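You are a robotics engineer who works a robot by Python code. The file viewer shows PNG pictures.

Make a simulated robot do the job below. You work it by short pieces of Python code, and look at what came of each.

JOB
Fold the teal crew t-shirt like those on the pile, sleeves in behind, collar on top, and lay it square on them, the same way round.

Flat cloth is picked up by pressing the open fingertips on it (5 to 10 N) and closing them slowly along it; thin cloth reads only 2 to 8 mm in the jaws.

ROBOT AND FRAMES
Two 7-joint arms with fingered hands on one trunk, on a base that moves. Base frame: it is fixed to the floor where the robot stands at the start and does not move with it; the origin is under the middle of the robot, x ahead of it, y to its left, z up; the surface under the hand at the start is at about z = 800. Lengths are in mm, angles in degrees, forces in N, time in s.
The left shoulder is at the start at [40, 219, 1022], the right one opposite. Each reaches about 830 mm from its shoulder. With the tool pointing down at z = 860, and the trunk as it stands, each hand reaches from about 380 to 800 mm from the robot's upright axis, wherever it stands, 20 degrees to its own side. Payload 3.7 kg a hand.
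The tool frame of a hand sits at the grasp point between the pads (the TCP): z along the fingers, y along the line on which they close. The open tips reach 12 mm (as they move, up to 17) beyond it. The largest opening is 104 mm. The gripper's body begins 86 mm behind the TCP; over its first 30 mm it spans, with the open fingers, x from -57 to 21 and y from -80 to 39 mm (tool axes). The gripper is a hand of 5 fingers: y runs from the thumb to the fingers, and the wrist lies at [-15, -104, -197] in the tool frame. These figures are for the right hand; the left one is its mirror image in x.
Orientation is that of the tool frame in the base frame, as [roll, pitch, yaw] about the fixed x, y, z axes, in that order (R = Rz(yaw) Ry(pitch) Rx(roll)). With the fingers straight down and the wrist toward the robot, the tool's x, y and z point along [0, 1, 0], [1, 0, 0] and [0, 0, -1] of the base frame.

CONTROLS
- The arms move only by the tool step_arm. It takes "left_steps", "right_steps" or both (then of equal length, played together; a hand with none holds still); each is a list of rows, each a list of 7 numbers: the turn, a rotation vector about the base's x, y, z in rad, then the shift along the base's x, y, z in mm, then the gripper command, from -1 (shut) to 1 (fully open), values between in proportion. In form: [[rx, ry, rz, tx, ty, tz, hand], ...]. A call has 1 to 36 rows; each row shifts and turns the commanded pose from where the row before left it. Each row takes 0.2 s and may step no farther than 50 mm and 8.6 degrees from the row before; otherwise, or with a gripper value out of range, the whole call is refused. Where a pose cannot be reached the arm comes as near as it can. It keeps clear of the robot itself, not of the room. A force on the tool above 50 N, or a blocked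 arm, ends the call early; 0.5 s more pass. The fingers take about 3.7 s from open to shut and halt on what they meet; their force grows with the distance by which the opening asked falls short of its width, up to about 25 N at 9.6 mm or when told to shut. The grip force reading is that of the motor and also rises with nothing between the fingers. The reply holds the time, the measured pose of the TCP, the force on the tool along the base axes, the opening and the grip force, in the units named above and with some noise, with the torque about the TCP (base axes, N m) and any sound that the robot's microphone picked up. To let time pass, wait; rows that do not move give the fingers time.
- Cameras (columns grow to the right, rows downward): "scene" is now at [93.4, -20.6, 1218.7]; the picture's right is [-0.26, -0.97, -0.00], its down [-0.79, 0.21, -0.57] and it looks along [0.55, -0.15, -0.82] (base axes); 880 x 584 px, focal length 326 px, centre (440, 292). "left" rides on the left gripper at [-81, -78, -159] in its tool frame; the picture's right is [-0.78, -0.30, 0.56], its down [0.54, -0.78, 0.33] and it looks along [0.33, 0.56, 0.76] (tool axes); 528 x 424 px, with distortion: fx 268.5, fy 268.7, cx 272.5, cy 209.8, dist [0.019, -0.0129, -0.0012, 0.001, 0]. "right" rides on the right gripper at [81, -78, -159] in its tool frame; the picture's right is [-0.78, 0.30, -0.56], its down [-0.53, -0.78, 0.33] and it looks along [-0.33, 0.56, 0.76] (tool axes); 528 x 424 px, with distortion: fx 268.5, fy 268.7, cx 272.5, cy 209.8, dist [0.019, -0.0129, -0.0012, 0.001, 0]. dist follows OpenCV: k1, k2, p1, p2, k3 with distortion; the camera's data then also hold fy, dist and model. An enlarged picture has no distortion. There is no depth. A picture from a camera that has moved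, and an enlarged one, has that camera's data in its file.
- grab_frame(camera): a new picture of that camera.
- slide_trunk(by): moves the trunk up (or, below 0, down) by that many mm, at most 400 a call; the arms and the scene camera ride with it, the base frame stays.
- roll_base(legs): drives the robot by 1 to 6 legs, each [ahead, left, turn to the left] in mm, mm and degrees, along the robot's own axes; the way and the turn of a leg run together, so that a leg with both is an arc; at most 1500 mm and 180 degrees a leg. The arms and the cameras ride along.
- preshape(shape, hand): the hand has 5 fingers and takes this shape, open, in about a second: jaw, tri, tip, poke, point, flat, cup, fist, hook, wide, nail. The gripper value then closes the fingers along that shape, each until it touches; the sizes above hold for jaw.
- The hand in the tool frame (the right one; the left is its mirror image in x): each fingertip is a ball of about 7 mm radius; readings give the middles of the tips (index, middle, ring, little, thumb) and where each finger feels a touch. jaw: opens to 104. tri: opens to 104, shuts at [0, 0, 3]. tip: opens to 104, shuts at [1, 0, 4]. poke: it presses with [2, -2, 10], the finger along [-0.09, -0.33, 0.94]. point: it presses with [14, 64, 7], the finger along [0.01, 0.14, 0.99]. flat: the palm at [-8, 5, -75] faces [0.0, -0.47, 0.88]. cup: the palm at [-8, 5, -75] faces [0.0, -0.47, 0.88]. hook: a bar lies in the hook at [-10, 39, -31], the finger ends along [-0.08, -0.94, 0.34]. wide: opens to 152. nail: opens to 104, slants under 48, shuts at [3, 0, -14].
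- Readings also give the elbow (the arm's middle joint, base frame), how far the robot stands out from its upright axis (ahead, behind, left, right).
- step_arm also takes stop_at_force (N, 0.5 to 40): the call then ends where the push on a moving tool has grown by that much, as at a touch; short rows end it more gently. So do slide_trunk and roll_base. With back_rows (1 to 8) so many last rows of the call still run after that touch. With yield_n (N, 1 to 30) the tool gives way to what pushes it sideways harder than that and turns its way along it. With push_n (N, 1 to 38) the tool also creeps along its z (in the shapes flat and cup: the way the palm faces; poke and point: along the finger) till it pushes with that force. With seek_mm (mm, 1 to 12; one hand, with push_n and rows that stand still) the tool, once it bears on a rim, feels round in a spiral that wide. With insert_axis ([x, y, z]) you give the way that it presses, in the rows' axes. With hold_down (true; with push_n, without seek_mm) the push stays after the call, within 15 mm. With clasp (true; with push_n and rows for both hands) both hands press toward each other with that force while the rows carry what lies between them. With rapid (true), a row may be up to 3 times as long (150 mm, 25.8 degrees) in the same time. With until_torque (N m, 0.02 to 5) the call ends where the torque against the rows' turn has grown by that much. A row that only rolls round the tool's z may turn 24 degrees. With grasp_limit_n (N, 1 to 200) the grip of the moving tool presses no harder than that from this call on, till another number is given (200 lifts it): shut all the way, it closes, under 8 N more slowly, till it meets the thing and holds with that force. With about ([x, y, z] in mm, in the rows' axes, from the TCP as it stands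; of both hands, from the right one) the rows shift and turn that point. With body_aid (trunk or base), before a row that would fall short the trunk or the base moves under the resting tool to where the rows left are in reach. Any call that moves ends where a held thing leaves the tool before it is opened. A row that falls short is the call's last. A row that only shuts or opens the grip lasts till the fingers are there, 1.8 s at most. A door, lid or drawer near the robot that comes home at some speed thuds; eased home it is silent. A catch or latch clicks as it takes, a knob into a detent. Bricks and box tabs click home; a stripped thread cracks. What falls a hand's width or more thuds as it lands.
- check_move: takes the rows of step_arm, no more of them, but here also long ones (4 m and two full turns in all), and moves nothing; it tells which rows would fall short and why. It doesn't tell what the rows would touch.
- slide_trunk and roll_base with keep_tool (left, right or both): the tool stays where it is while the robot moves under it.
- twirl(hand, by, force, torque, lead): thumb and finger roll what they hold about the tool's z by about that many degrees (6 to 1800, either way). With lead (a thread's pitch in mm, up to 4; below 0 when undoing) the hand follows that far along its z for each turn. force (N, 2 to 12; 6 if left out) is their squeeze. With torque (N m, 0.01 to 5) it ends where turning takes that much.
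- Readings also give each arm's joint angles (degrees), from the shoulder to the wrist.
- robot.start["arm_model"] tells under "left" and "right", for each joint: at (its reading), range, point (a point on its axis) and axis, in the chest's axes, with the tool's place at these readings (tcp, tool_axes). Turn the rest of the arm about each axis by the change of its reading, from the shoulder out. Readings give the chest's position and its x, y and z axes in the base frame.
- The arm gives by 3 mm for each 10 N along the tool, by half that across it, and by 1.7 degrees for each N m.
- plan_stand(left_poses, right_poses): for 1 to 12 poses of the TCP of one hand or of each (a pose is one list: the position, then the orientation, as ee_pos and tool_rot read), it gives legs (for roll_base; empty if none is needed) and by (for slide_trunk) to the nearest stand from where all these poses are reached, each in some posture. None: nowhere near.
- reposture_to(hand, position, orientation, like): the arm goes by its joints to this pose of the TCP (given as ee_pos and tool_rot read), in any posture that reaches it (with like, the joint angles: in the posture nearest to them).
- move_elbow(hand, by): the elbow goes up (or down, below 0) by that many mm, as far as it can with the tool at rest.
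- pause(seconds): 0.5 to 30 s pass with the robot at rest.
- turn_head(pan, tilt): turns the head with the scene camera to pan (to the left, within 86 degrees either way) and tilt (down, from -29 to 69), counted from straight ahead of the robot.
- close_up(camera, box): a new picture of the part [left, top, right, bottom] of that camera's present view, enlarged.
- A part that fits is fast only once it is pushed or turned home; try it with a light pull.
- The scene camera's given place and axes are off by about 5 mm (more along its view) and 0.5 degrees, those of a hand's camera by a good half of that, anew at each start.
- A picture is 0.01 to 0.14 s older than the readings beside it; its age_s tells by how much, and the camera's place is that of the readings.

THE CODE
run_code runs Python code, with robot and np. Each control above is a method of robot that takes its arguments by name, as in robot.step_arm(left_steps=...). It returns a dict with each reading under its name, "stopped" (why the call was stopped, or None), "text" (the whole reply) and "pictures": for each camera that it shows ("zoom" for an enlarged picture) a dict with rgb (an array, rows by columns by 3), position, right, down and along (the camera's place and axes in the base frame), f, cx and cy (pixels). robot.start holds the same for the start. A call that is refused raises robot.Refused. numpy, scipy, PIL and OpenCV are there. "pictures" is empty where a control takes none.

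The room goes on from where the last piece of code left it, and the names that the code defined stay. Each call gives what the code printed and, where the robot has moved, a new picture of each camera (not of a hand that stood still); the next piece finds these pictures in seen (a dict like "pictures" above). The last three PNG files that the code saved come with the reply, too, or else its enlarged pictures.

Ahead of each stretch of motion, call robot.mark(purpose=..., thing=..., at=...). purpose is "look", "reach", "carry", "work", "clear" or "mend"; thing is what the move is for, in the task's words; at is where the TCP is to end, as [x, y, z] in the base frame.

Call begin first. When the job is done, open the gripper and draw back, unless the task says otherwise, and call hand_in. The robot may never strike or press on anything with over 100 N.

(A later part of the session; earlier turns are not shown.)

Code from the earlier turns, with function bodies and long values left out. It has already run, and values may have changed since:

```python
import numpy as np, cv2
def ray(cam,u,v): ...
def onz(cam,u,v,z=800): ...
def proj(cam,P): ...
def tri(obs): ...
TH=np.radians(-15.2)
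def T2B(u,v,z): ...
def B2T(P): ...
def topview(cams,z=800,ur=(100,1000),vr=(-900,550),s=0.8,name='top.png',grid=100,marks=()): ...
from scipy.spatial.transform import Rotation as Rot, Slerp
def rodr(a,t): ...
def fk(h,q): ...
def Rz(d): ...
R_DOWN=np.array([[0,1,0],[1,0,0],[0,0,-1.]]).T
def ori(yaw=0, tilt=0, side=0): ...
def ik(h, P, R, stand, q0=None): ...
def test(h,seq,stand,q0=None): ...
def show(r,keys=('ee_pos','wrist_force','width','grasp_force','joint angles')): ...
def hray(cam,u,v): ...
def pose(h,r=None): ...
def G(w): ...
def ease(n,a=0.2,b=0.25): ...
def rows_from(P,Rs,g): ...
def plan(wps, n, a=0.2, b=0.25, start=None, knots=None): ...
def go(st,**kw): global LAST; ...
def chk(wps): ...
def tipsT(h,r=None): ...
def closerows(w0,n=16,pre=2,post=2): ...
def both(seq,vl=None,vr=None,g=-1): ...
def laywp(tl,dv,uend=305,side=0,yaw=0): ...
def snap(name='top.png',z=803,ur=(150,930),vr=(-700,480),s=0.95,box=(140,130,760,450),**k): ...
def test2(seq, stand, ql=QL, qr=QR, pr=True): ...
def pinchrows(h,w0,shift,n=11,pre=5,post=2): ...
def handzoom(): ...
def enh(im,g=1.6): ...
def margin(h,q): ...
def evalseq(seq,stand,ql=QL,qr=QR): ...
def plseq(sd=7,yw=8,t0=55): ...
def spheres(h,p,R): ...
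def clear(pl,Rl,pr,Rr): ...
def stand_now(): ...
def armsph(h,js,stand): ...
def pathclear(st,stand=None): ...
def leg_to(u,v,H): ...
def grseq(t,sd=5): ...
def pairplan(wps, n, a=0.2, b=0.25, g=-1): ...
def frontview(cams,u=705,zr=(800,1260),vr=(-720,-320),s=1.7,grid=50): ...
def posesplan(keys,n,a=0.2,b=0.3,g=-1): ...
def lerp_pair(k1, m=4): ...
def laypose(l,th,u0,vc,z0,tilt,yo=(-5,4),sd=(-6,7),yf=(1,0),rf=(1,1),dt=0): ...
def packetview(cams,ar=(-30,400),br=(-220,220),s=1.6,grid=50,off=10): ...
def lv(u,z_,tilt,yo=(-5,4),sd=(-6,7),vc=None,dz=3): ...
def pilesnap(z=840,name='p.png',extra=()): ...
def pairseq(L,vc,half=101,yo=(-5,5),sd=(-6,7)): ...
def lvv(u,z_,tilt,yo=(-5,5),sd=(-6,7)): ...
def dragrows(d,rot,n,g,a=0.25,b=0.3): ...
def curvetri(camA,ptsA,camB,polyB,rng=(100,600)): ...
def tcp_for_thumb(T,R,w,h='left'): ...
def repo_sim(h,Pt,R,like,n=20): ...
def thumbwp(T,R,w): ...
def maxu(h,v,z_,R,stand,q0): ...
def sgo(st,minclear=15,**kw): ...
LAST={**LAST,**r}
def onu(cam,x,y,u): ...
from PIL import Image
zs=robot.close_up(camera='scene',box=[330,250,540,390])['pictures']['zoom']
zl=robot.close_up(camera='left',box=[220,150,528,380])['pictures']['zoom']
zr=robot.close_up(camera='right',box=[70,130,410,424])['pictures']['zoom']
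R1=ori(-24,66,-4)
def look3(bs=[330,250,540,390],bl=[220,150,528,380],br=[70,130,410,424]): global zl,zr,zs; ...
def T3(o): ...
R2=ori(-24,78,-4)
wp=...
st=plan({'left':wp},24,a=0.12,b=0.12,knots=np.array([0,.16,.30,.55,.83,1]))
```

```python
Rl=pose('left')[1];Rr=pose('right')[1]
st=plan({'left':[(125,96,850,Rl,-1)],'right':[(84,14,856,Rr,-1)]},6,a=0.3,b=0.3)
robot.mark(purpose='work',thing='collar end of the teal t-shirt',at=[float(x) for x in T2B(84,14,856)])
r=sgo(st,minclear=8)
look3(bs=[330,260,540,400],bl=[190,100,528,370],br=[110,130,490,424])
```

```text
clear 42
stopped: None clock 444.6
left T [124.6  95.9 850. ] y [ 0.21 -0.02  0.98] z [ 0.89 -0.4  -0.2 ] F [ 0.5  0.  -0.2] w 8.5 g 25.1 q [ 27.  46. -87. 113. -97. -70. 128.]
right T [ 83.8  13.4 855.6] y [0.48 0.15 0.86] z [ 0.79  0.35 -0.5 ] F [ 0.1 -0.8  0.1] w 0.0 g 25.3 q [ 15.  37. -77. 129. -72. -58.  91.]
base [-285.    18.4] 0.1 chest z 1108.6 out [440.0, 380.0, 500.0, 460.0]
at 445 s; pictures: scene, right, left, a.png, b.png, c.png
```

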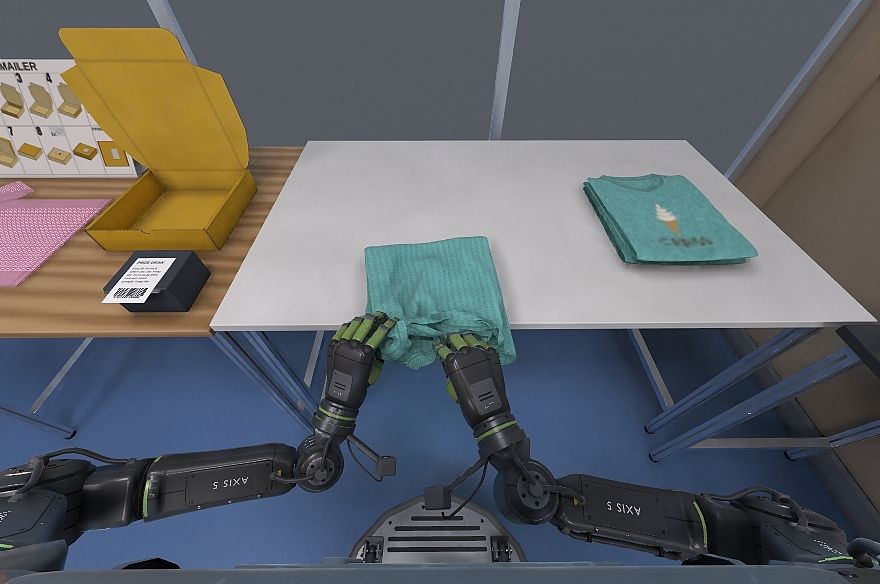

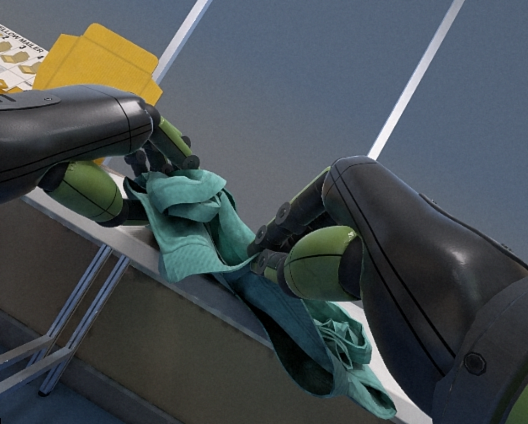

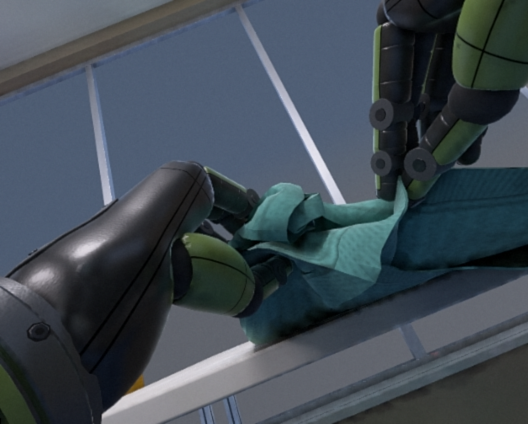

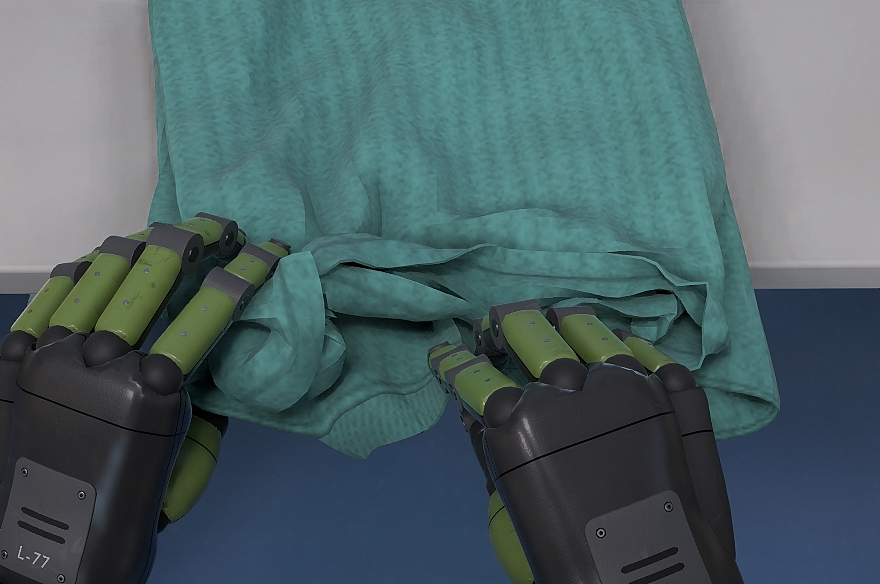

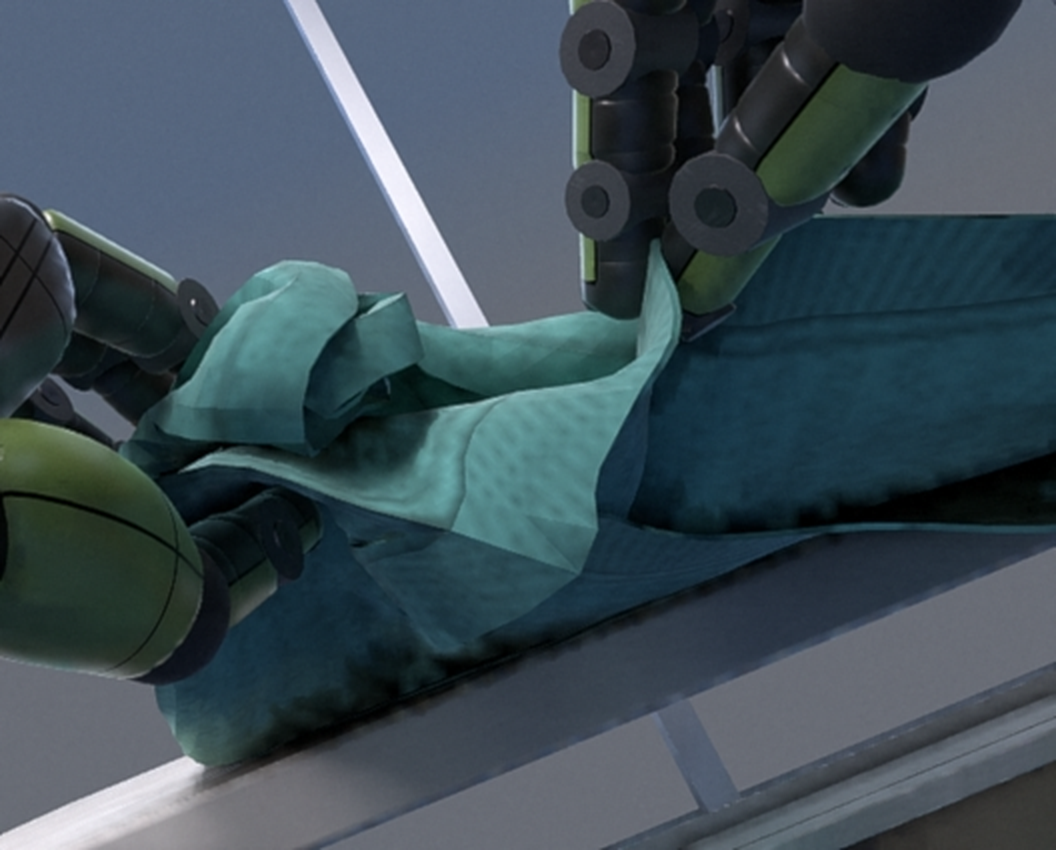

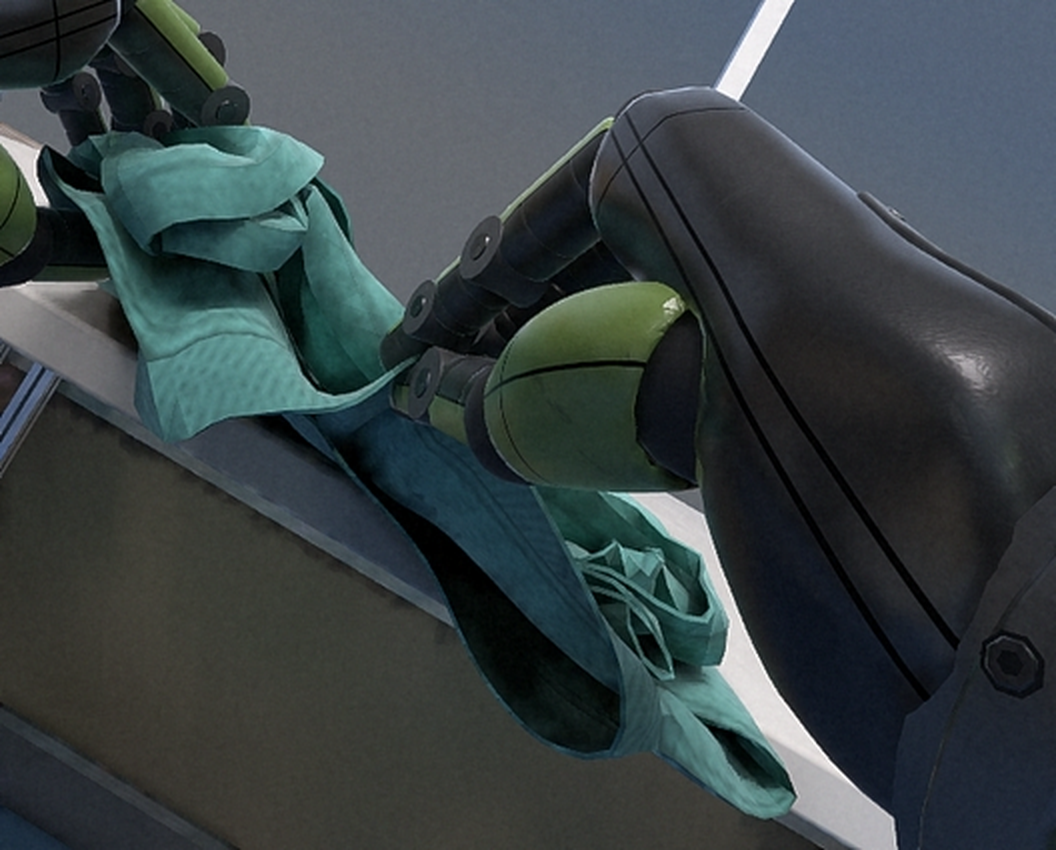

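```python
print('shoulder corner',T3([(zs,779,405),(zr,397,398)]))
print('hem corner',T3([(zs,728,343),(zr,362,325)]))
print('collar tip',[B2T(onz(zr,305,374,z)).round(0) for z in (780,790,800,810)])
print('band seam',[B2T(onz(zr,328,374,z)).round(0) for z in (780,790,800,810)])
for p in [(779,405),(720,438),(728,343),(705,368),(706,283),(650,345)]:
    print(p,[B2T(onz(zs,*p,z)).round(0) for z in (795,810,825)])
s0=stand_now()
for t in (78,90,100,110):
    out=[]
    for yw in (20,30,45):
        for T in ((90,-68,730),(148,-68,760)):
            R=ori(yw,t,4);p=tcp_for_thumb(T,R,100)
            q,e,ea,js=ik('right',T2B(*p),R,s0,LAST['right_joint angles'])
            out.append('y%d e%.0f/%.0f j5 %.0f j6 %.0f j7 %.0f'%(yw,e,ea,q[4],q[5],q[6]))
    print(t,out)
```

```text
shoulder corner (array([  90., -114.,  809.]), [[2.5, 1.6], [-2.2, -2.1]])
hem corner (array([108., -92., 827.]), [[2.3, 1.1], [-1.7, -1.4]])
collar tip [array([131., -88., 780.]), array([105., -77., 790.]), array([ 79., -65., 800.]), array([ 53., -53., 810.])]
band seam [array([ 151., -111.,  780.]), array([122., -96., 790.]), array([ 94., -82., 800.]), array([ 66., -68., 810.])]
(779, 405) [array([  98., -117.,  795.]), array([  90., -113.,  810.]), array([  82., -109.,  825.])]
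(720, 438) [array([ 83., -90., 795.]), array([ 75., -86., 810.]), array([ 67., -83., 825.])]
(728, 343) [array([129., -99., 795.]), array([119., -96., 810.]), array([110., -92., 825.])]
(705, 368) [array([116., -87., 795.]), array([107., -84., 810.]), array([ 99., -81., 825.])]
(706, 283) [array([160., -93., 795.]), array([150., -90., 810.]), array([140., -86., 825.])]
(650, 345) [array([128., -64., 795.]), array([119., -62., 810.]), array([109., -60., 825.])]
78 ['y20 e0/0 j5 -104 j6 -76 j7 133', 'y20 e0/0 j5 -99 j6 -68 j7 134', 'y30 e0/0 j5 -108 j6 -72 j7 144', 'y30 e0/0 j5 -104 j6 -65 j7 146', 'y45 e0/0 j5 -116 j6 -69 j7 161', 'y45 e0/0 j5 -113 j6 -63 j7 166']
90 ['y20 e0/0 j5 -113 j6 -89 j7 139', 'y20 e0/0 j5 -108 j6 -82 j7 141', 'y30 e0/0 j5 -115 j6 -87 j7 149', 'y30 e0/0 j5 -111 j6 -80 j7 152', 'y45 e0/0 j5 -121 j6 -86 j7 165', 'y45 e0/0 j5 -117 j6 -80 j7 169']
100 ['y20 e0/0 j5 -117 j6 -101 j7 143', 'y20 e0/0 j5 -114 j6 -94 j7 145', 'y30 e0/0 j5 -119 j6 -99 j7 152', 'y30 e0/0 j5 -116 j6 -93 j7 156', 'y45 e0/0 j5 -123 j6 -99 j7 167', 'y45 e0/0 j5 -111 j6 -99 j7 169']
110 ['y20 e0/0 j5 -121 j6 -112 j7 146', 'y20 e0/0 j5 -117 j6 -106 j7 149', 'y30 e0/0 j5 -121 j6 -112 j7 156', 'y30 e0/0 j5 -118 j6 -106 j7 159', 'y45 e2/0 j5 -122 j6 -112 j7 169', 'y45 e6/1 j5 -110 j6 -112 j7 169']
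at 445 s; pictures: none, as the robot has not moved
```

```python
Rl=pose('left')[1]
Ra=ori(22,64,3);Rb=ori(24,76,4);Rc=ori(24,86,4)
wr=[thumbwp((76,8,835),Ra,22),thumbwp((46,-15,805),Rb,52),thumbwp((62,-64,748),Rc,102)]
wl=[(130,93,862,Rl,-1),(137,89,875,Rl,-1),(139,88,878,Rl,-1)]
print([np.round(w[:3]) for w in wr])
st=plan({'left':wl,'right':wr},19,a=0.1,b=0.2,knots=np.array([0,.22,.52,1]))
robot.mark(purpose='reach',thing='right shoulder and hem of the teal t-shirt',at=[float(x) for x in T2B(*wr[-1][:3])])
r=sgo(st,minclear=8)
for h in ('left','right'): print(h,[t.round(0) for t in tipsT(h)])
look3(bs=[330,260,540,400],bl=[230,100,528,400],br=[80,130,420,424])
```

```text
[array([ 82.,  10., 853.]), array([ 53., -15., 838.]), array([ 65., -67., 807.])]
clear 38
stopped: None clock 448.9
left T [138.1  88.2 878.2] y [ 0.21 -0.02  0.98] z [ 0.89 -0.4  -0.2 ] F [ 0.3  0.2 -0.5] w 8.5 g 25.4 q [ 30.  46. -86. 117. -92. -67. 124.]
right T [ 65.3 -67.  808. ] y [ 0.09 -0.03  1.  ] z [ 0.91  0.41 -0.07] F [-0.5 -0.5  0.6] w 95.5 g 0.0 q [  13.   42.  -84.  102. -116.  -79.  138.]
base [-285.    18.4] 0.1 chest z 1107.8 out [450.0, 380.0, 500.0, 490.0]
left [array([142.,  78., 892.]), array([150.,  97., 890.]), array([151., 114., 884.]), array([147., 131., 887.]), array([136.,  84., 873.])]
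right [array([ 71., -63., 866.]), array([ 79., -77., 864.]), array([ 81., -94., 864.]), array([  71., -116.,  862.]), array([ 62., -64., 750.])]
at 451 s; pictures: scene, right, left, a.png, b.png, c.png
```

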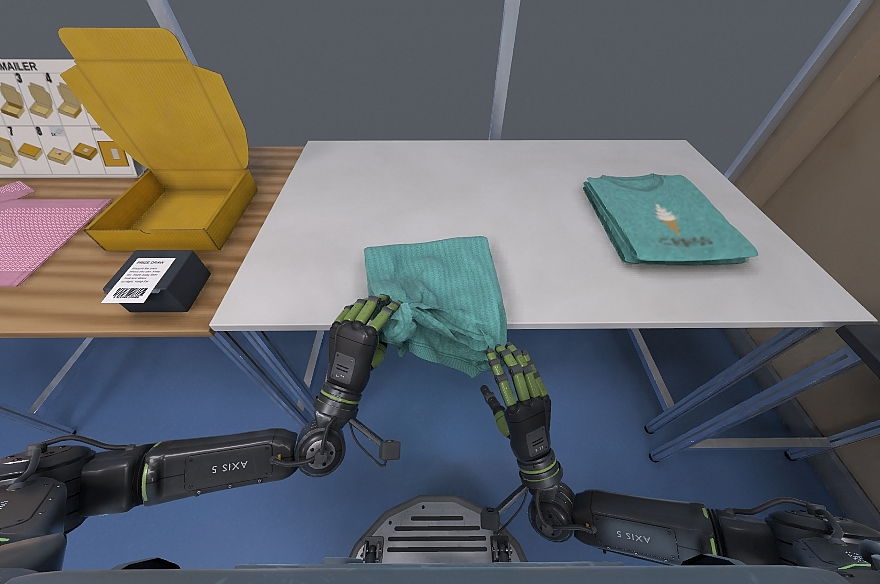

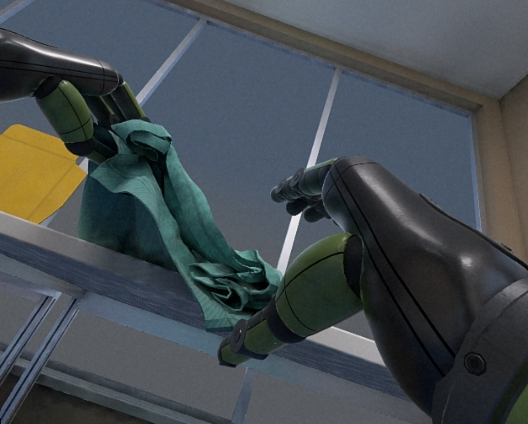

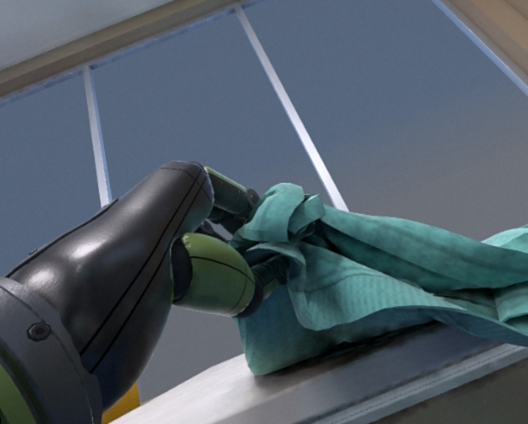

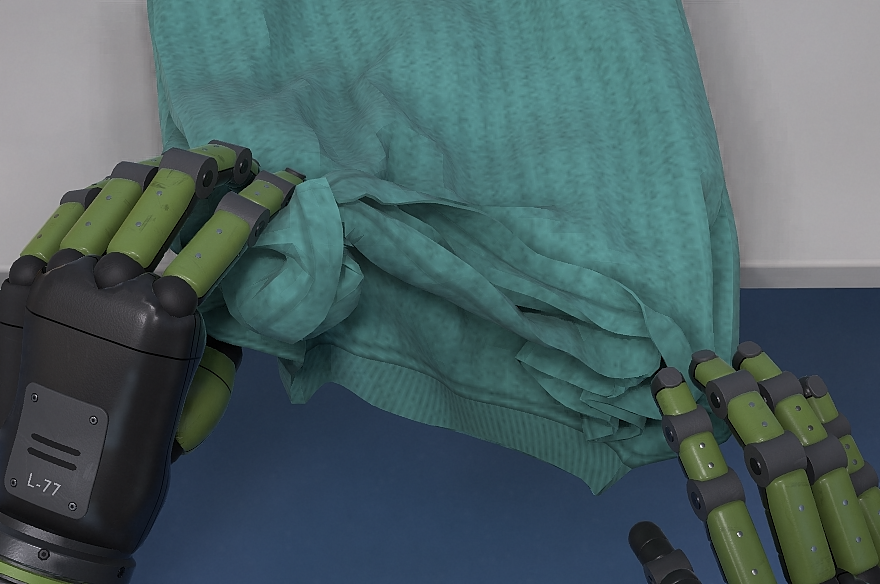

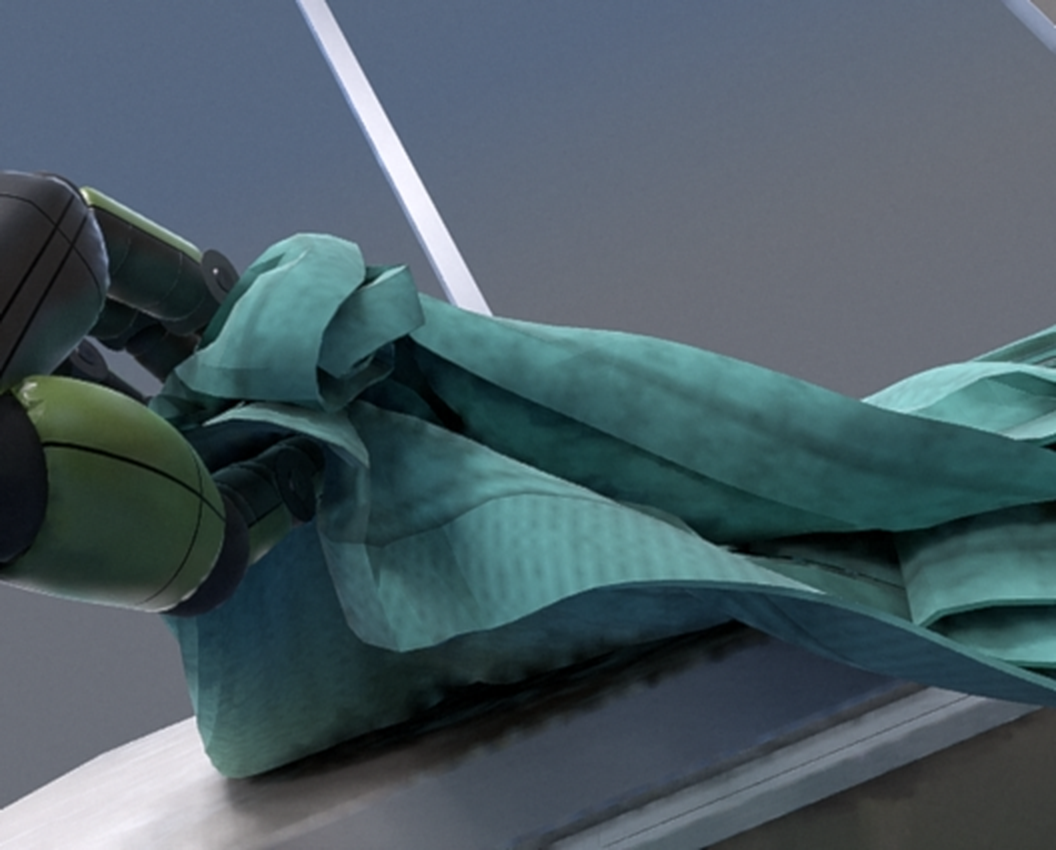

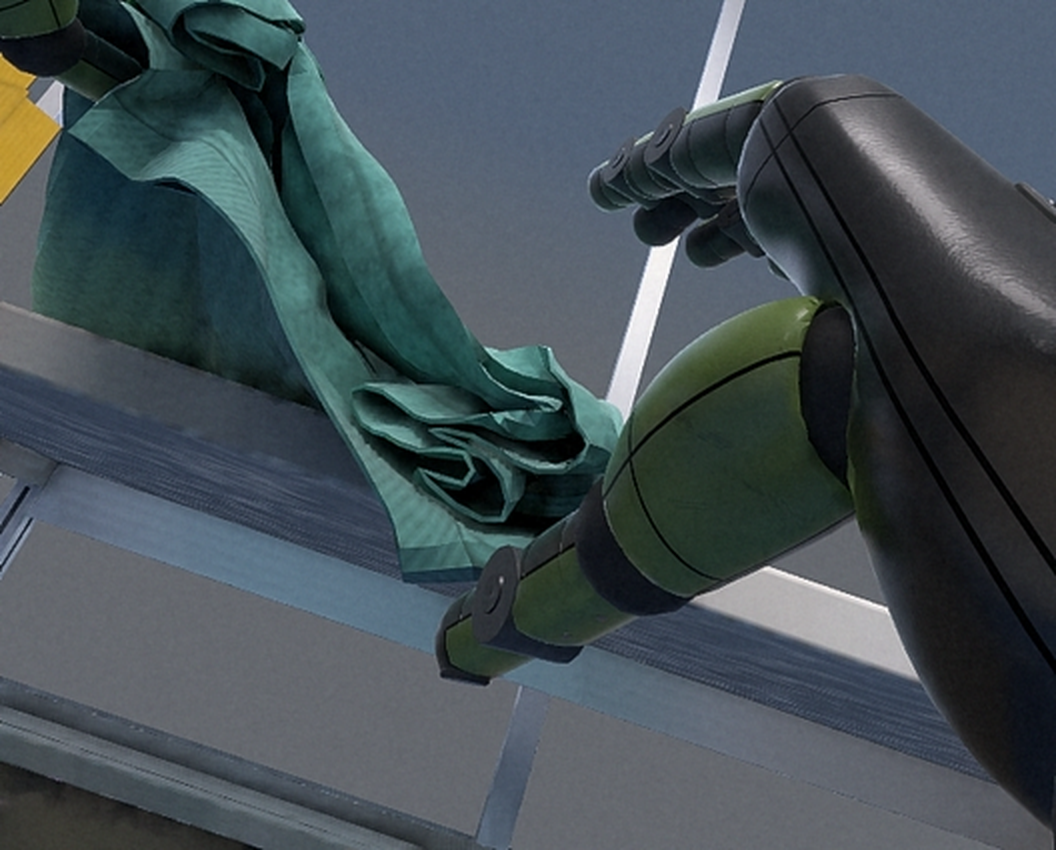

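```python
print('collar tip',T3([(zs,596,494),(zr,201,289)]))
print('hem inner',T3([(zs,517,355),(zr,177,197)]))
print('hem near',T3([(zs,586,438),(zr,207,240)]),T3([(zs,645,432),(zr,253,259)]))
for p in [(632,466),(680,455),(735,340),(712,345),(692,360),(662,365),(645,432)]:
    print(p,[B2T(onz(zs,*p,z)).round(0) for z in (765,780,795,810,825)])
print(proj(zs,T2B(62,-64,750)),proj(zr,T2B(62,-64,750))*2)
print('table edge',[ (B2T(onz(zr,*p,799)).round(0),) for p in [(385,284),(440,304),(5,153)]],[B2T(onz(zr,*p,780)).round(0) for p in [(345,302),(440,335),(5,184)]])
```

```text
collar tip (array([ 77., -42., 753.]), [[1.9, -0.3], [-1.8, -0.3]])
hem inner (array([121.,  -6., 797.]), [[0.2, -0.1], [-0.1, -0.1]])
hem near (array([ 93., -36., 775.]), [[-0.5, 0.0], [0.4, 0.1]]) (array([ 96., -61., 774.]), [[-1.0, -0.0], [0.8, 0.1]])
(632, 466) [array([ 85., -56., 765.]), array([ 77., -54., 780.]), array([ 70., -52., 795.]), array([ 62., -50., 810.]), array([ 55., -48., 825.])]
(680, 455) [array([ 90., -78., 765.]), array([ 82., -75., 780.]), array([ 75., -72., 795.]), array([ 67., -70., 810.]), array([ 60., -67., 825.])]
(735, 340) [array([ 148., -109.,  765.]), array([ 139., -106.,  780.]), array([ 130., -102.,  795.]), array([121., -99., 810.]), array([111., -95., 825.])]
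(712, 345) [array([145., -98., 765.]), array([136., -95., 780.]), array([127., -92., 795.]), array([118., -89., 810.]), array([109., -86., 825.])]
(692, 360) [array([137., -88., 765.]), array([129., -85., 780.]), array([120., -82., 795.]), array([111., -79., 810.]), array([102., -76., 825.])]
(662, 365) [array([135., -74., 765.]), array([126., -72., 780.]), array([117., -69., 795.]), array([108., -66., 810.]), array([100., -64., 825.])]
(645, 432) [array([101., -63., 765.]), array([ 93., -61., 780.]), array([ 85., -59., 795.]), array([ 77., -56., 810.]), array([ 69., -54., 825.])]
[651.23685769 529.61200248] [491.00701572 621.29353324]
table edge [(array([ 185., -164.,  799.]),), (array([ 190., -211.,  799.]),), (array([178., 134., 799.]),)] [array([ 204., -142.,  780.]), array([ 210., -223.,  780.]), array([187., 126., 780.])]
at 451 s; pictures: none, as the robot has not moved
```

```python
Ra=ori(24,91,4);Rb=ori(24,85,4);Rc=ori(24,78,4)
wp=[thumbwp((100,-64,731),Ra,103),thumbwp((150,-64,735),Ra,103),thumbwp((147,-64,788),Rb,64),thumbwp((144,-64,810),Rc,24),thumbwp((144,-64,815),Rc,0)]
print([np.round(w[:3]) for w in wp])
st=plan({'right':wp},26,a=0.12,b=0.12,knots=np.array([0,.15,.32,.58,.84,1]))
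st['right_steps']+= [[0,0,0,0,0,0,-1]]*2
robot.mark(purpose='reach',thing='right shoulder and hem of the teal t-shirt',at=[float(x) for x in T2B(*wp[-1][:3])])
r=sgo(st,minclear=8)
for h in ('left','right'): print(h,[t.round(0) for t in tipsT(h)])
look3(bs=[330,260,540,400],bl=[230,100,528,400],br=[60,80,420,400])
```

```text
[array([ 99., -69., 790.]), array([149., -69., 794.]), array([149., -66., 828.]), array([146., -64., 830.]), array([144., -65., 823.])]
clear 95
stopped: None clock 459.4
left T [138.3  88.2 878. ] y [ 0.21 -0.02  0.98] z [ 0.89 -0.4  -0.2 ] F [ 0.4  0.2 -0.4] w 8.3 g 25.3 q [ 30.  46. -86. 117. -92. -67. 124.]
right T [144.7 -64.6 823. ] y [0.22 0.02 0.98] z [ 0.89  0.41 -0.21] F [-0.1 -0.7  0.7] w 0.0 g 25.3 q [  21.   44.  -78.  106. -103.  -64.  136.]
base [-285.    18.4] 0.1 chest z 1107.8 out [450.0, 380.0, 500.0, 500.0]
left [array([142.,  78., 891.]), array([150.,  97., 890.]), array([152., 114., 884.]), array([147., 131., 886.]), array([137.,  84., 873.])]
right [array([148., -56., 829.]), array([155., -74., 826.]), array([156., -90., 821.]), array([ 152., -109.,  825.]), array([145., -63., 809.])]
at 460 s; pictures: scene, right, a.png, b.png, c.png
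```

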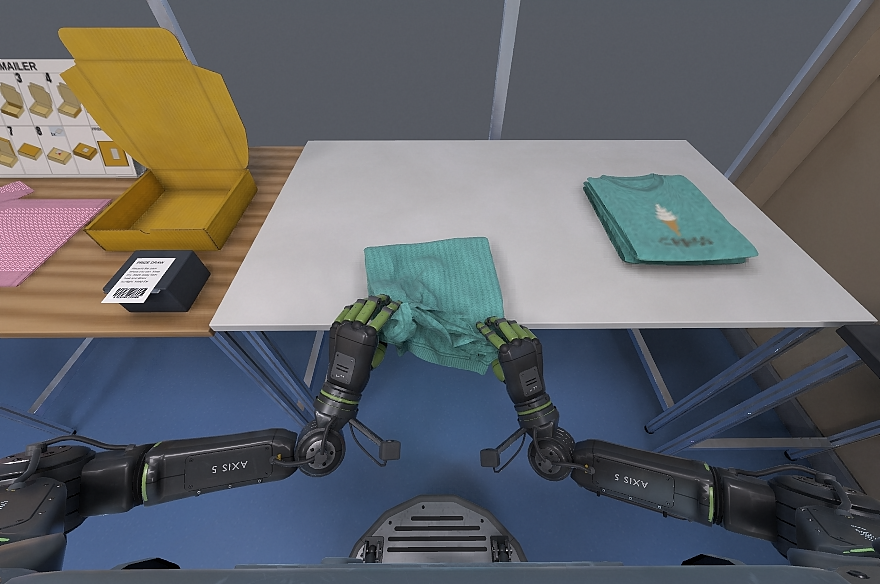

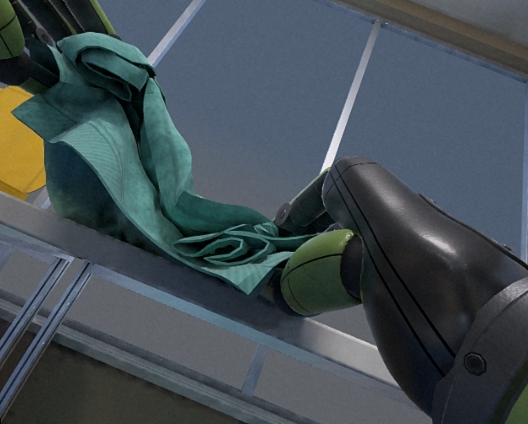

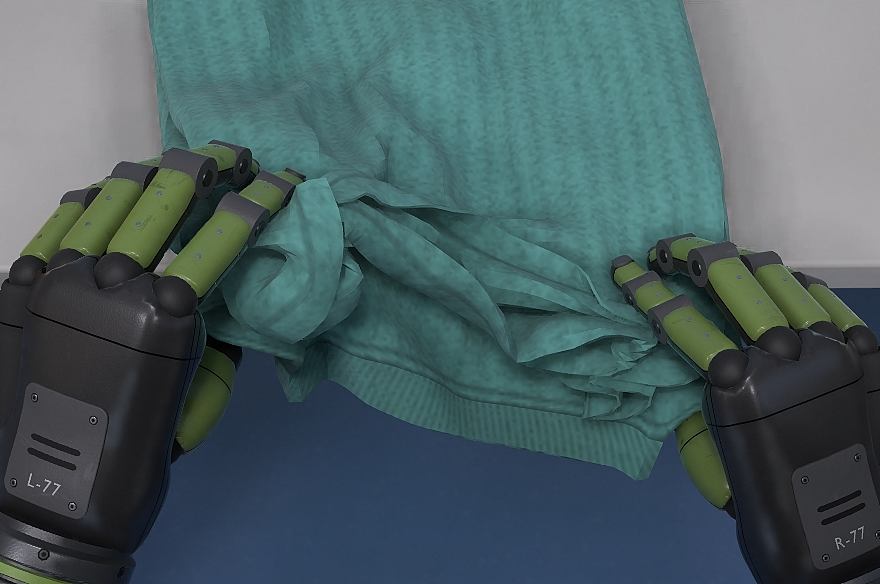

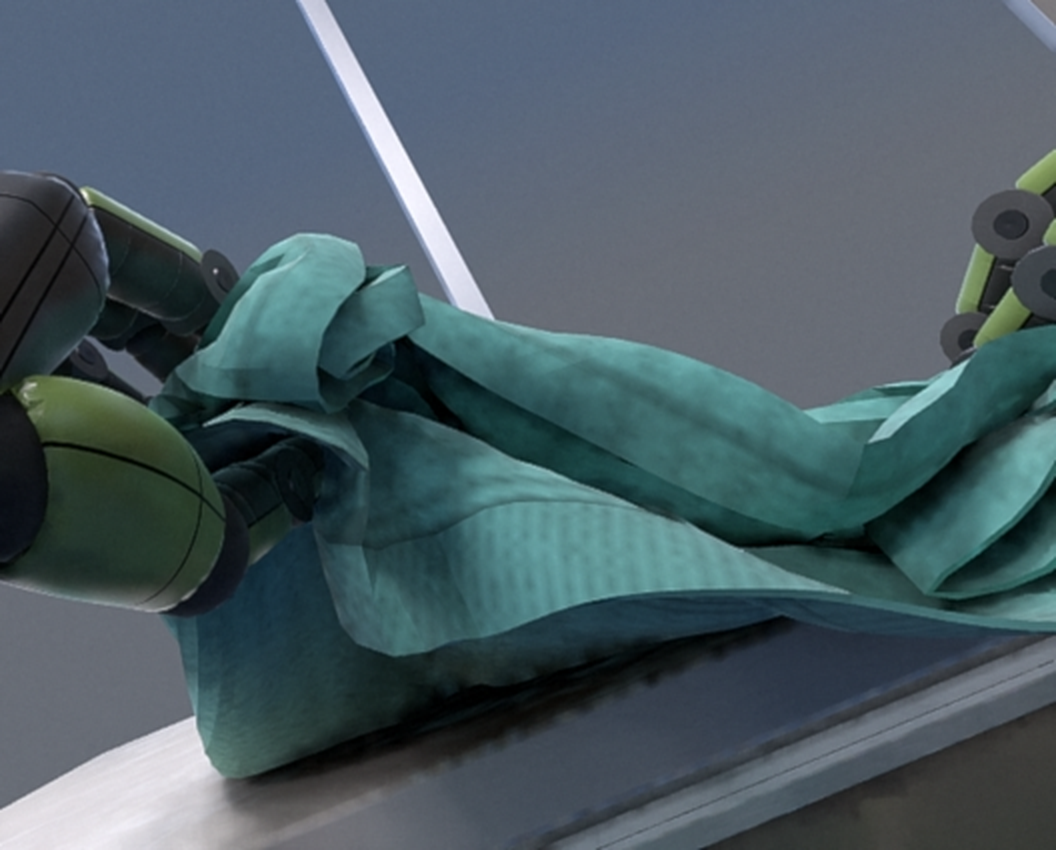

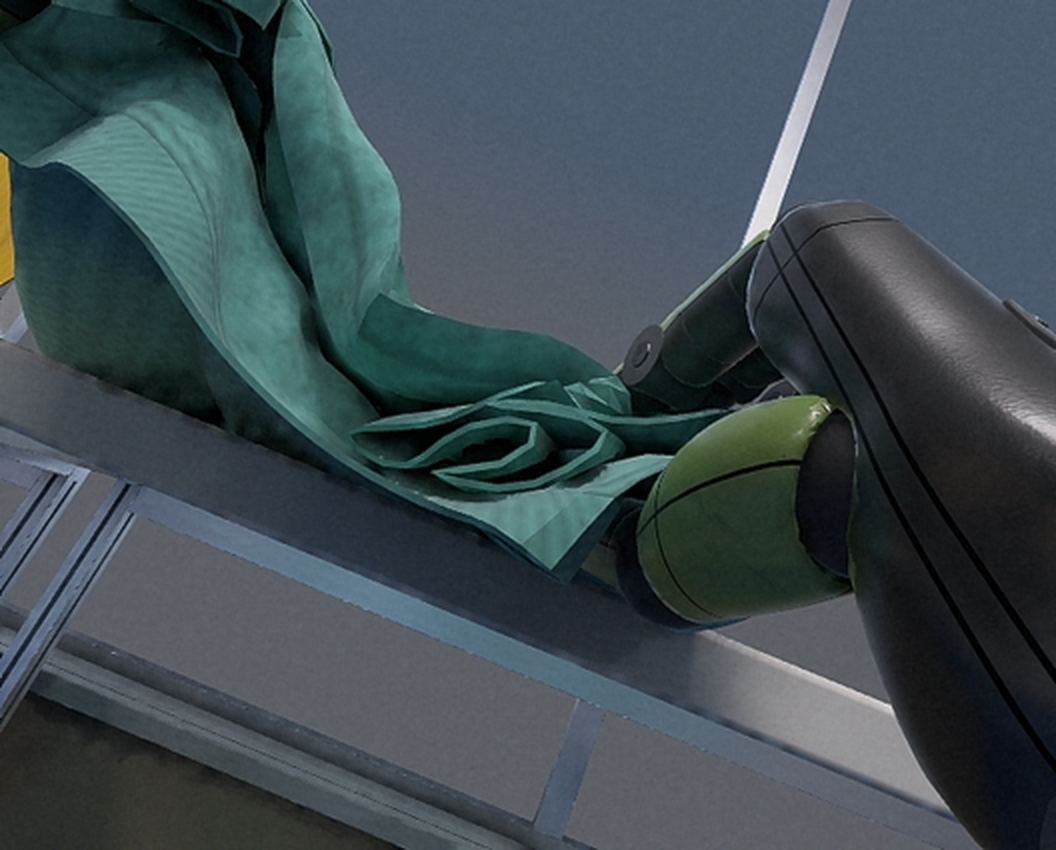

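```python
def ori2(t,s,yaw=0):
    return Rz(np.degrees(TH)+yaw)@Rot.from_euler('y',-t,degrees=True).as_matrix()@Rot.from_euler('x',s,degrees=True).as_matrix()@R_DOWN
for h,s in (('left',-24),('right',24)):
    print(h,np.degrees(Rot.from_matrix(ori2(77,s)@pose(h)[1].T).magnitude()))
def ev(seq,stand,ql=None,qr=None,verbose=True):
    q={'left':np.array(ql if ql is not None else LAST['left_joint angles']),'right':np.array(qr if qr is not None else LAST['right_joint angles'])}
    res=[]
    for it in seq:
        u,vc,z,t,s,half=it[:6];st_=it[6] if len(it)>6 else stand
        Sx={};line='u%d z%d t%d: '%(u,z,t);E=0
        for h,sg in (('left',1),('right',-1)):
            P=T2B(u,vc+sg*half,z);R=ori2(t,-sg*s)
            q[h],e,ea,js=ik(h,P,R,st_,q[h]);E=max(E,e+3*ea)
            a,ra=spheres(h,P,R);b,rb=armsph(h,js,st_);Sx[h]=(np.vstack([a,b]),np.r_[ra,rb])
            line+='%s e%.0f %s  '%(h[0],e+3*ea,np.round(q[h]).astype(int).tolist())
        (a,ra),(b,rb)=Sx['left'],Sx['right']
        c=(np.linalg.norm(a[:,None]-b[None],axis=2)-ra[:,None]-rb[None]).min()
        vmin=min(B2T(p)[1]-r for p,r in zip(b,rb))
        if verbose: print(line,'clear %.0f vmin %.0f'%(c,vmin))
        res.append((E,c))
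    return res,q
s0=stand_now()
lift=[(150,15,890,70,24,82),(175,18,950,50,24,82),(200,20,1010,30,24,82),(220,22,1070,10,24,82),(225,22,1110,-10,24,82)]
res,qq=ev(lift,s0)
```

```text
left 1.4604395840676077
right 1.5156999042418757
u150 z890 t70: l e0 [32, 49, -84, 123, -80, -63, 121]  r e0 [24, 50, -75, 123, -82, -58, 122]   clear 94 vmin -490
u175 z950 t50: l e0 [52, 53, -81, 138, -30, -63, 103]  r e0 [45, 53, -74, 138, -29, -61, 100]   clear 94 vmin -503
u200 z1010 t30: l e0 [74, 52, -72, 135, 23, -67, 91]  r e0 [68, 51, -66, 135, 23, -69, 87]   clear 94 vmin -493
u220 z1070 t10: l e0 [87, 45, -63, 117, 62, -76, 76]  r e0 [83, 42, -58, 117, 60, -80, 75]   clear 94 vmin -460
u225 z1110 t-10: l e0 [95, 35, -60, 94, 82, -91, 68]  r e0 [91, 33, -55, 94, 79, -94, 68]   clear 94 vmin -417
at 460 s; pictures: none, as the robot has not moved
```

```python
lay=[(290,-530,1085,-10,24,82),(360,-530,1045,-15,24,82),(440,-530,980,-22,24,82),(520,-530,905,-30,24,82),(580,-530,858,-40,24,82),(620,-530,865,-28,24,82),(665,-530,870,-12,24,82),(665,-530,930,-5,24,82)]
for stand in [(20,-430,-8,1110),(20,-430,-8,1030),(25,-440,-10,1070)]:
    print(stand);ev(lay,stand,qq['left'],qq['right'])
```

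```text
(20, -430, -8, 1110)
u290 z1085 t-10: l e0 [108, 30, -61, 140, 95, -99, 130]  r e0 [88, 62, -42, 138, 104, -92, 81]   clear 94 vmin -1005
u360 z1045 t-15: l e0 [97, 36, -67, 132, 85, -93, 114]  r e0 [81, 56, -50, 127, 94, -90, 73]   clear 94 vmin -989
u440 z980 t-22: l e0 [87, 38, -73, 117, 80, -84, 97]  r e0 [76, 47, -58, 108, 87, -88, 62]   clear 94 vmin -960
u520 z905 t-30: l e0 [80, 33, -76, 93, 81, -78, 79]  r e0 [74, 34, -64, 81, 84, -86, 48]   clear 94 vmin -908
u580 z858 t-40: l e0 [77, 22, -75, 62, 88, -80, 60]  r e0 [77, 14, -66, 39, 85, -89, 29]   clear 94 vmin -815
u620 z865 t-28: l e0 [78, 23, -76, 63, 81, -72, 59]  r e0 [78, 15, -65, 41, 82, -79, 26]   clear 94 vmin -819
u665 z870 t-12: l e0 [78, 24, -77, 67, 69, -61, 61]  r e0 [75, 18, -64, 47, 77, -64, 25]   clear 94 vmin -832
u665 z930 t-5: l e0 [82, 28, -76, 76, 64, -63, 67]  r e0 [78, 23, -63, 59, 75, -64, 31]   clear 94 vmin -860
(20, -430, -8, 1030)
u290 z1085 t-10: l e0 [119, 29, -57, 127, 105, -101, 122]  r e0 [100, 54, -40, 126, 111, -103, 83]   clear 94 vmin -983
u360 z1045 t-15: l e0 [108, 34, -63, 122, 97, -97, 110]  r e0 [92, 50, -47, 118, 101, -100, 74]   clear 94 vmin -972
u440 z980 t-22: l e0 [97, 36, -69, 111, 90, -90, 96]  r e0 [86, 43, -55, 103, 93, -96, 63]   clear 94 vmin -948
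u520 z905 t-30: l e0 [89, 32, -74, 91, 88, -85, 80]  r e0 [82, 32, -61, 79, 88, -94, 50]   clear 94 vmin -903
u580 z858 t-40: l e0 [85, 22, -74, 63, 93, -87, 63]  r e0 [85, 15, -65, 40, 87, -96, 32]   clear 94 vmin -818
u620 z865 t-28: l e0 [86, 23, -75, 64, 85, -79, 61]  r e0 [85, 15, -64, 41, 84, -86, 29]   clear 94 vmin -820
u665 z870 t-12: l e0 [86, 25, -77, 68, 74, -68, 61]  r e0 [83, 18, -63, 48, 79, -72, 27]   clear 94 vmin -834
u665 z930 t-5: l e0 [91, 27, -76, 74, 71, -69, 65]  r e0 [86, 22, -62, 56, 77, -71, 31]   clear 94 vmin -854
(25, -440, -10, 1070)
u290 z1085 t-10: l e0 [116, 33, -58, 136, 104, -100, 128]  r e0 [94, 54, -41, 132, 107, -98, 84]   clear 94 vmin -999
u360 z1045 t-15: l e0 [104, 40, -65, 131, 94, -95, 114]  r e0 [87, 49, -49, 122, 97, -96, 75]   clear 94 vmin -986
u440 z980 t-22: l e0 [93, 42, -71, 118, 86, -87, 98]  r e0 [81, 42, -57, 106, 89, -92, 64]   clear 94 vmin -959
u520 z905 t-30: l e0 [84, 38, -75, 97, 86, -81, 81]  r e0 [78, 30, -63, 80, 86, -89, 50]   clear 94 vmin -911
u580 z858 t-40: l e0 [81, 28, -75, 69, 91, -83, 64]  r e0 [81, 12, -66, 39, 86, -92, 31]   clear 94 vmin -820
u620 z865 t-28: l e0 [82, 29, -76, 70, 84, -75, 62]  r e0 [82, 12, -66, 41, 83, -82, 28]   clear 94 vmin -824
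u665 z870 t-12: l e0 [82, 30, -77, 73, 72, -64, 64]  r e0 [80, 15, -65, 47, 78, -68, 27]   clear 94 vmin -838
u665 z930 t-5: l e0 [86, 33, -76, 80, 68, -66, 68]  r e0 [82, 19, -63, 57, 76, -67, 32]   clear 94 vmin -862
at 460 s; pictures: none, as the robot has not moved
```

```python
lay=[(295,-530,1125,-20,24,82),(295,-530,1070,-22,24,82),(440,-530,980,-30,24,82),(580,-530,858,-45,24,82),(620,-530,865,-32,24,82),(665,-530,870,-15,24,82)]
for stand in [(5,-435,-8,1110),(5,-435,-8,1180),(15,-440,-6,1180)]:
    print(stand);ev(lay,stand,qq['left'],qq['right'])
def rel_to_now(u,v,stand):
    s0=stand_now();a=np.radians(s0[2]-stand[2]);d=np.array([u-stand[0],v-stand[1]])
    return np.array([s0[0]+np.cos(a)*d[0]-np.sin(a)*d[1],s0[1]+np.sin(a)*d[0]+np.cos(a)*d[1]]),s0[2]-stand[2]
stand=(10,-435,-8,1110)
for uu in (295,330):
    (pl,yw),(pr,_)=rel_to_now(uu,-448,stand),rel_to_now(uu,-612,stand)
    wl=[(150,97,920,ori2(65,-24),-1),(150,90,1030,ori2(25,-24),-1),(*pl,1120,ori2(-20,-24,yw),-1)]
    wr=[(150,-67,920,ori2(65,24),-1),(150,-74,1030,ori2(25,24),-1),(*pr,1120,ori2(-20,24,yw),-1)]
    st=plan({'left':wl,'right':wr},24)
    print(pl,pr,robot.check_move(**st)['text'].split('fingertips')[0][:700])
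```

```text
(5, -435, -8, 1110)
u295 z1125 t-20: l e0 [109, 33, -59, 127, 105, -99, 119]  r e0 [94, 52, -45, 123, 110, -103, 82]   clear 94 vmin -982
u295 z1070 t-22: l e0 [102, 35, -63, 133, 99, -95, 121]  r e0 [86, 55, -47, 129, 106, -98, 80]   clear 94 vmin -993
u440 z980 t-30: l e0 [87, 38, -73, 108, 88, -85, 91]  r e0 [79, 41, -60, 98, 91, -93, 60]   clear 94 vmin -944
u580 z858 t-45: l e0 [78, 17, -74, 48, 92, -84, 53]  r e9 [83, 0, -66, 8, 84, -91, 15]   clear 94 vmin -768
u620 z865 t-32: l e0 [79, 18, -75, 51, 85, -75, 52]  r e3 [84, 0, -65, 8, 84, -81, 11]   clear 94 vmin -768
u665 z870 t-15: l e0 [79, 21, -77, 58, 74, -62, 55]  r e0 [80, 10, -65, 30, 81, -66, 17]   clear 94 vmin -795
(5, -435, -8, 1180)
u295 z1125 t-20: l e0 [99, 34, -62, 136, 94, -96, 122]  r e0 [84, 57, -48, 132, 103, -94, 80]   clear 94 vmin -999
u295 z1070 t-22: l e0 [91, 36, -67, 140, 86, -93, 123]  r e0 [76, 60, -51, 135, 96, -89, 78]   clear 94 vmin -1005
u440 z980 t-30: l e0 [78, 39, -75, 109, 79, -80, 91]  r e0 [71, 42, -63, 99, 85, -85, 58]   clear 94 vmin -948
u580 z858 t-45: l e0 [72, 14, -73, 42, 88, -79, 47]  r e18 [77, 0, -64, 8, 81, -85, 13]   clear 94 vmin -768
u620 z865 t-32: l e0 [72, 16, -74, 46, 82, -70, 48]  r e11 [78, 0, -63, 8, 81, -74, 9]   clear 94 vmin -768
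u665 z870 t-15: l e0 [72, 19, -75, 53, 71, -56, 52]  r e0 [75, 4, -61, 17, 80, -60, 7]   clear 94 vmin -768
(15, -440, -6, 1180)
u295 z1125 t-20: l e0 [99, 33, -62, 136, 95, -96, 123]  r e0 [85, 61, -47, 135, 105, -94, 83]   clear 94 vmin -1006
u295 z1070 t-22: l e0 [92, 35, -68, 141, 86, -92, 123]  r e0 [76, 64, -51, 139, 98, -88, 81]   clear 94 vmin -1013
u440 z980 t-30: l e0 [79, 37, -76, 110, 79, -79, 91]  r e0 [70, 46, -63, 104, 86, -84, 61]   clear 94 vmin -960
u580 z858 t-45: l e0 [72, 13, -74, 44, 88, -79, 48]  r e2 [76, 3, -66, 10, 84, -86, 14]   clear 94 vmin -768
u620 z865 t-32: l e0 [72, 15, -75, 48, 82, -69, 49]  r e0 [75, 9, -66, 24, 83, -75, 17]   clear 94 vmin -783
u665 z870 t-15: l e0 [72, 18, -76, 55, 70, -56, 52]  r e0 [71, 14, -65, 37, 78, -60, 19]   clear 94 vmin -813
[-1.01149737 45.70705322] [  22.09630467 -116.65682664] left hand would fall short: row 9, 10, 11, 12, 13, 14, 15, 16, 17, 18, 19, 20, 21, 22, 23, 24 (row 9: joint 4 at its end (1 is at the shoulder); short by 9.0 mm and 3.0 degrees; another posture of the arm reaches the last pose; with body_aid the robot looks for a place from which the rows are in reach)
right hand would fall short: row 9, 10, 11, 12, 13, 14, 15, 16, 17, 18, 19, 20, 21, 22, 23, 24 (row 9: joint 4 at its end (1 is at the shoulder); short by 15.0 mm and 6.0 degrees; another posture of the arm reaches the last pose; with body_aid the robot looks for a place from which the rows are in reach)
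left 
[33.63933065 50.63859634] [  56.74713269 -111.72528353] left hand would fall short: row 9, 10, 11, 12, 13, 14, 15, 16, 17, 18, 19, 20, 21, 22, 23 (row 9: joint 4 at its end (1 is at the shoulder); short by 9.0 mm and 3.0 degrees; another posture of the arm reaches the last pose; with body_aid the robot looks for a place from which the rows are in reach)
right hand would fall short: row 9, 10, 11, 12, 13, 14, 15, 16, 17, 18, 19, 20, 21, 22, 23 (row 9: joint 4 at its end (1 is at the shoulder); short by 15.0 mm and 6.0 degrees; another posture of the arm reaches the last pose; with body_aid the robot looks for a place from which the rows are in reach)
left
at 460 s; pictures: scene
```

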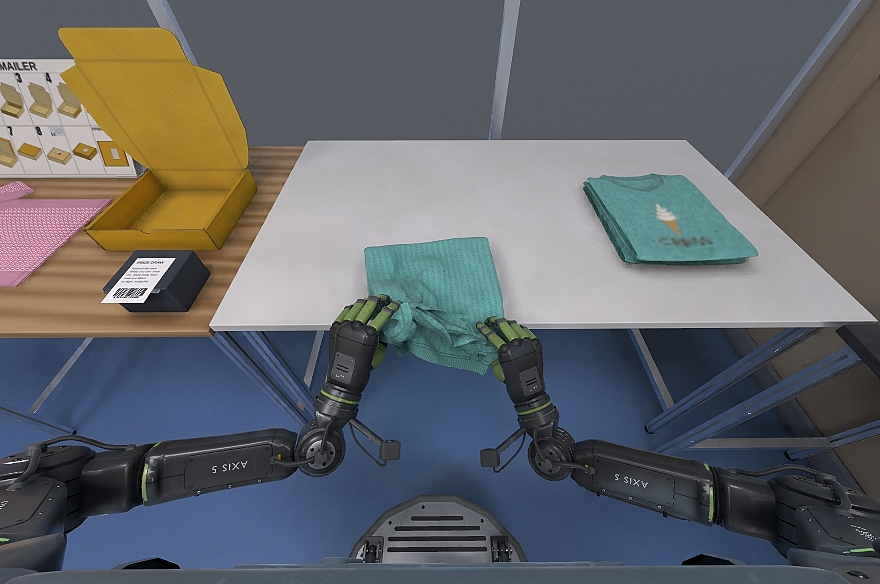

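```python
stand=(20,-435,-7,1110)
for uu in (295,330):
    (pl,yw),(pr,_)=rel_to_now(uu,-448,stand),rel_to_now(uu,-612,stand)
    wl=[(165,97,930,ori2(58,-24),-1),(195,95,1030,ori2(22,-24),-1),(150,80,1120,ori2(-15,-24),-1),(*pl,1125,ori2(-20,-24,yw),-1)]
    wr=[(165,-67,930,ori2(58,24),-1),(195,-69,1030,ori2(22,24),-1),(150,-84,1120,ori2(-15,24),-1),(*pr,1125,ori2(-20,24,yw),-1)]
    st=plan({'left':wl,'right':wr},30)
    print(pl,pr,robot.check_move(**st)['text'].split('fingertips')[0][:700])
```

```text
[-10.50185371  39.51060058] [   9.76878847 -123.23183723] every row is in reach
left 
[24.22976411 43.83665227] [  44.5004063  -118.90578555] every row is in reach
left
at 460 s; pictures: scene
```

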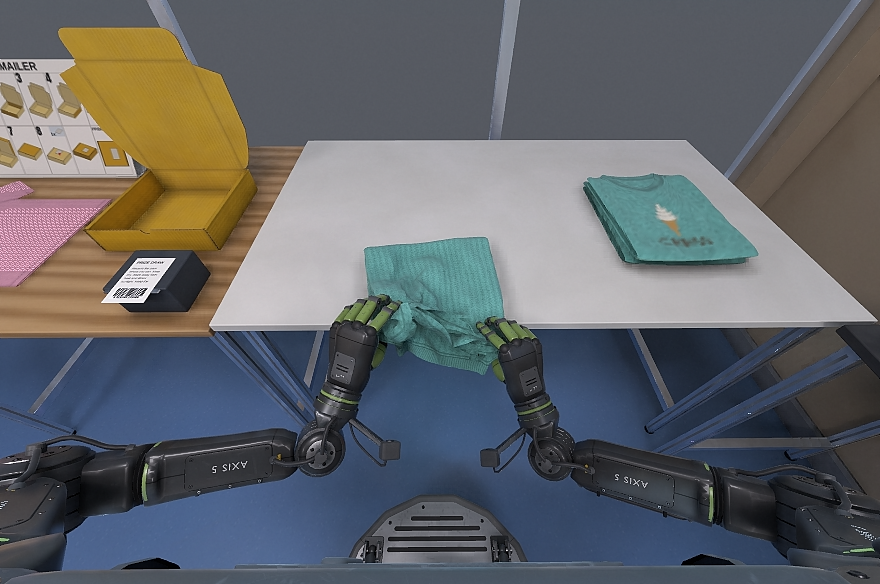

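```python
wl=[(146,96,895,ori2(70,-24),-1),(180,100,975,ori2(42,-24),-1)]
wr=[(148,-68,880,ori2(70,24),-1),(180,-68,975,ori2(42,24),-1)]
st=plan({'left':wl,'right':wr},13,a=0.25,b=0.25)
robot.mark(purpose='carry',thing='folded teal t-shirt',at=[float(x) for x in T2B(180,-68,975)])
r=sgo(st)
zs=robot.close_up(camera='scene',box=[320,170,560,350])['pictures']['zoom'];Image.fromarray(zs['rgb']).save('a.png')
```

```text
clear 95
stopped: None clock 462.6
left T [181.3  99.7 974.4] y [0.74 0.   0.67] z [ 0.61 -0.41 -0.68] F [ 0.2 -0.  -0.7] w 6.9 g 24.9 q [ 55.  53. -72. 140.  -8. -65.  94.]
right T [180.8 -68.3 974.7] y [ 0.74 -0.    0.67] z [ 0.62  0.41 -0.68] F [-0.2 -0.7 -0.3] w 0.0 g 25.1 q [ 48.  52. -64. 140.  -7. -63.  89.]
base [-285.    18.4] 0.1 chest z 1109.0 out [500.0, 380.0, 530.0, 530.0]
at 463 s; pictures: scene, right, left, a.png
```

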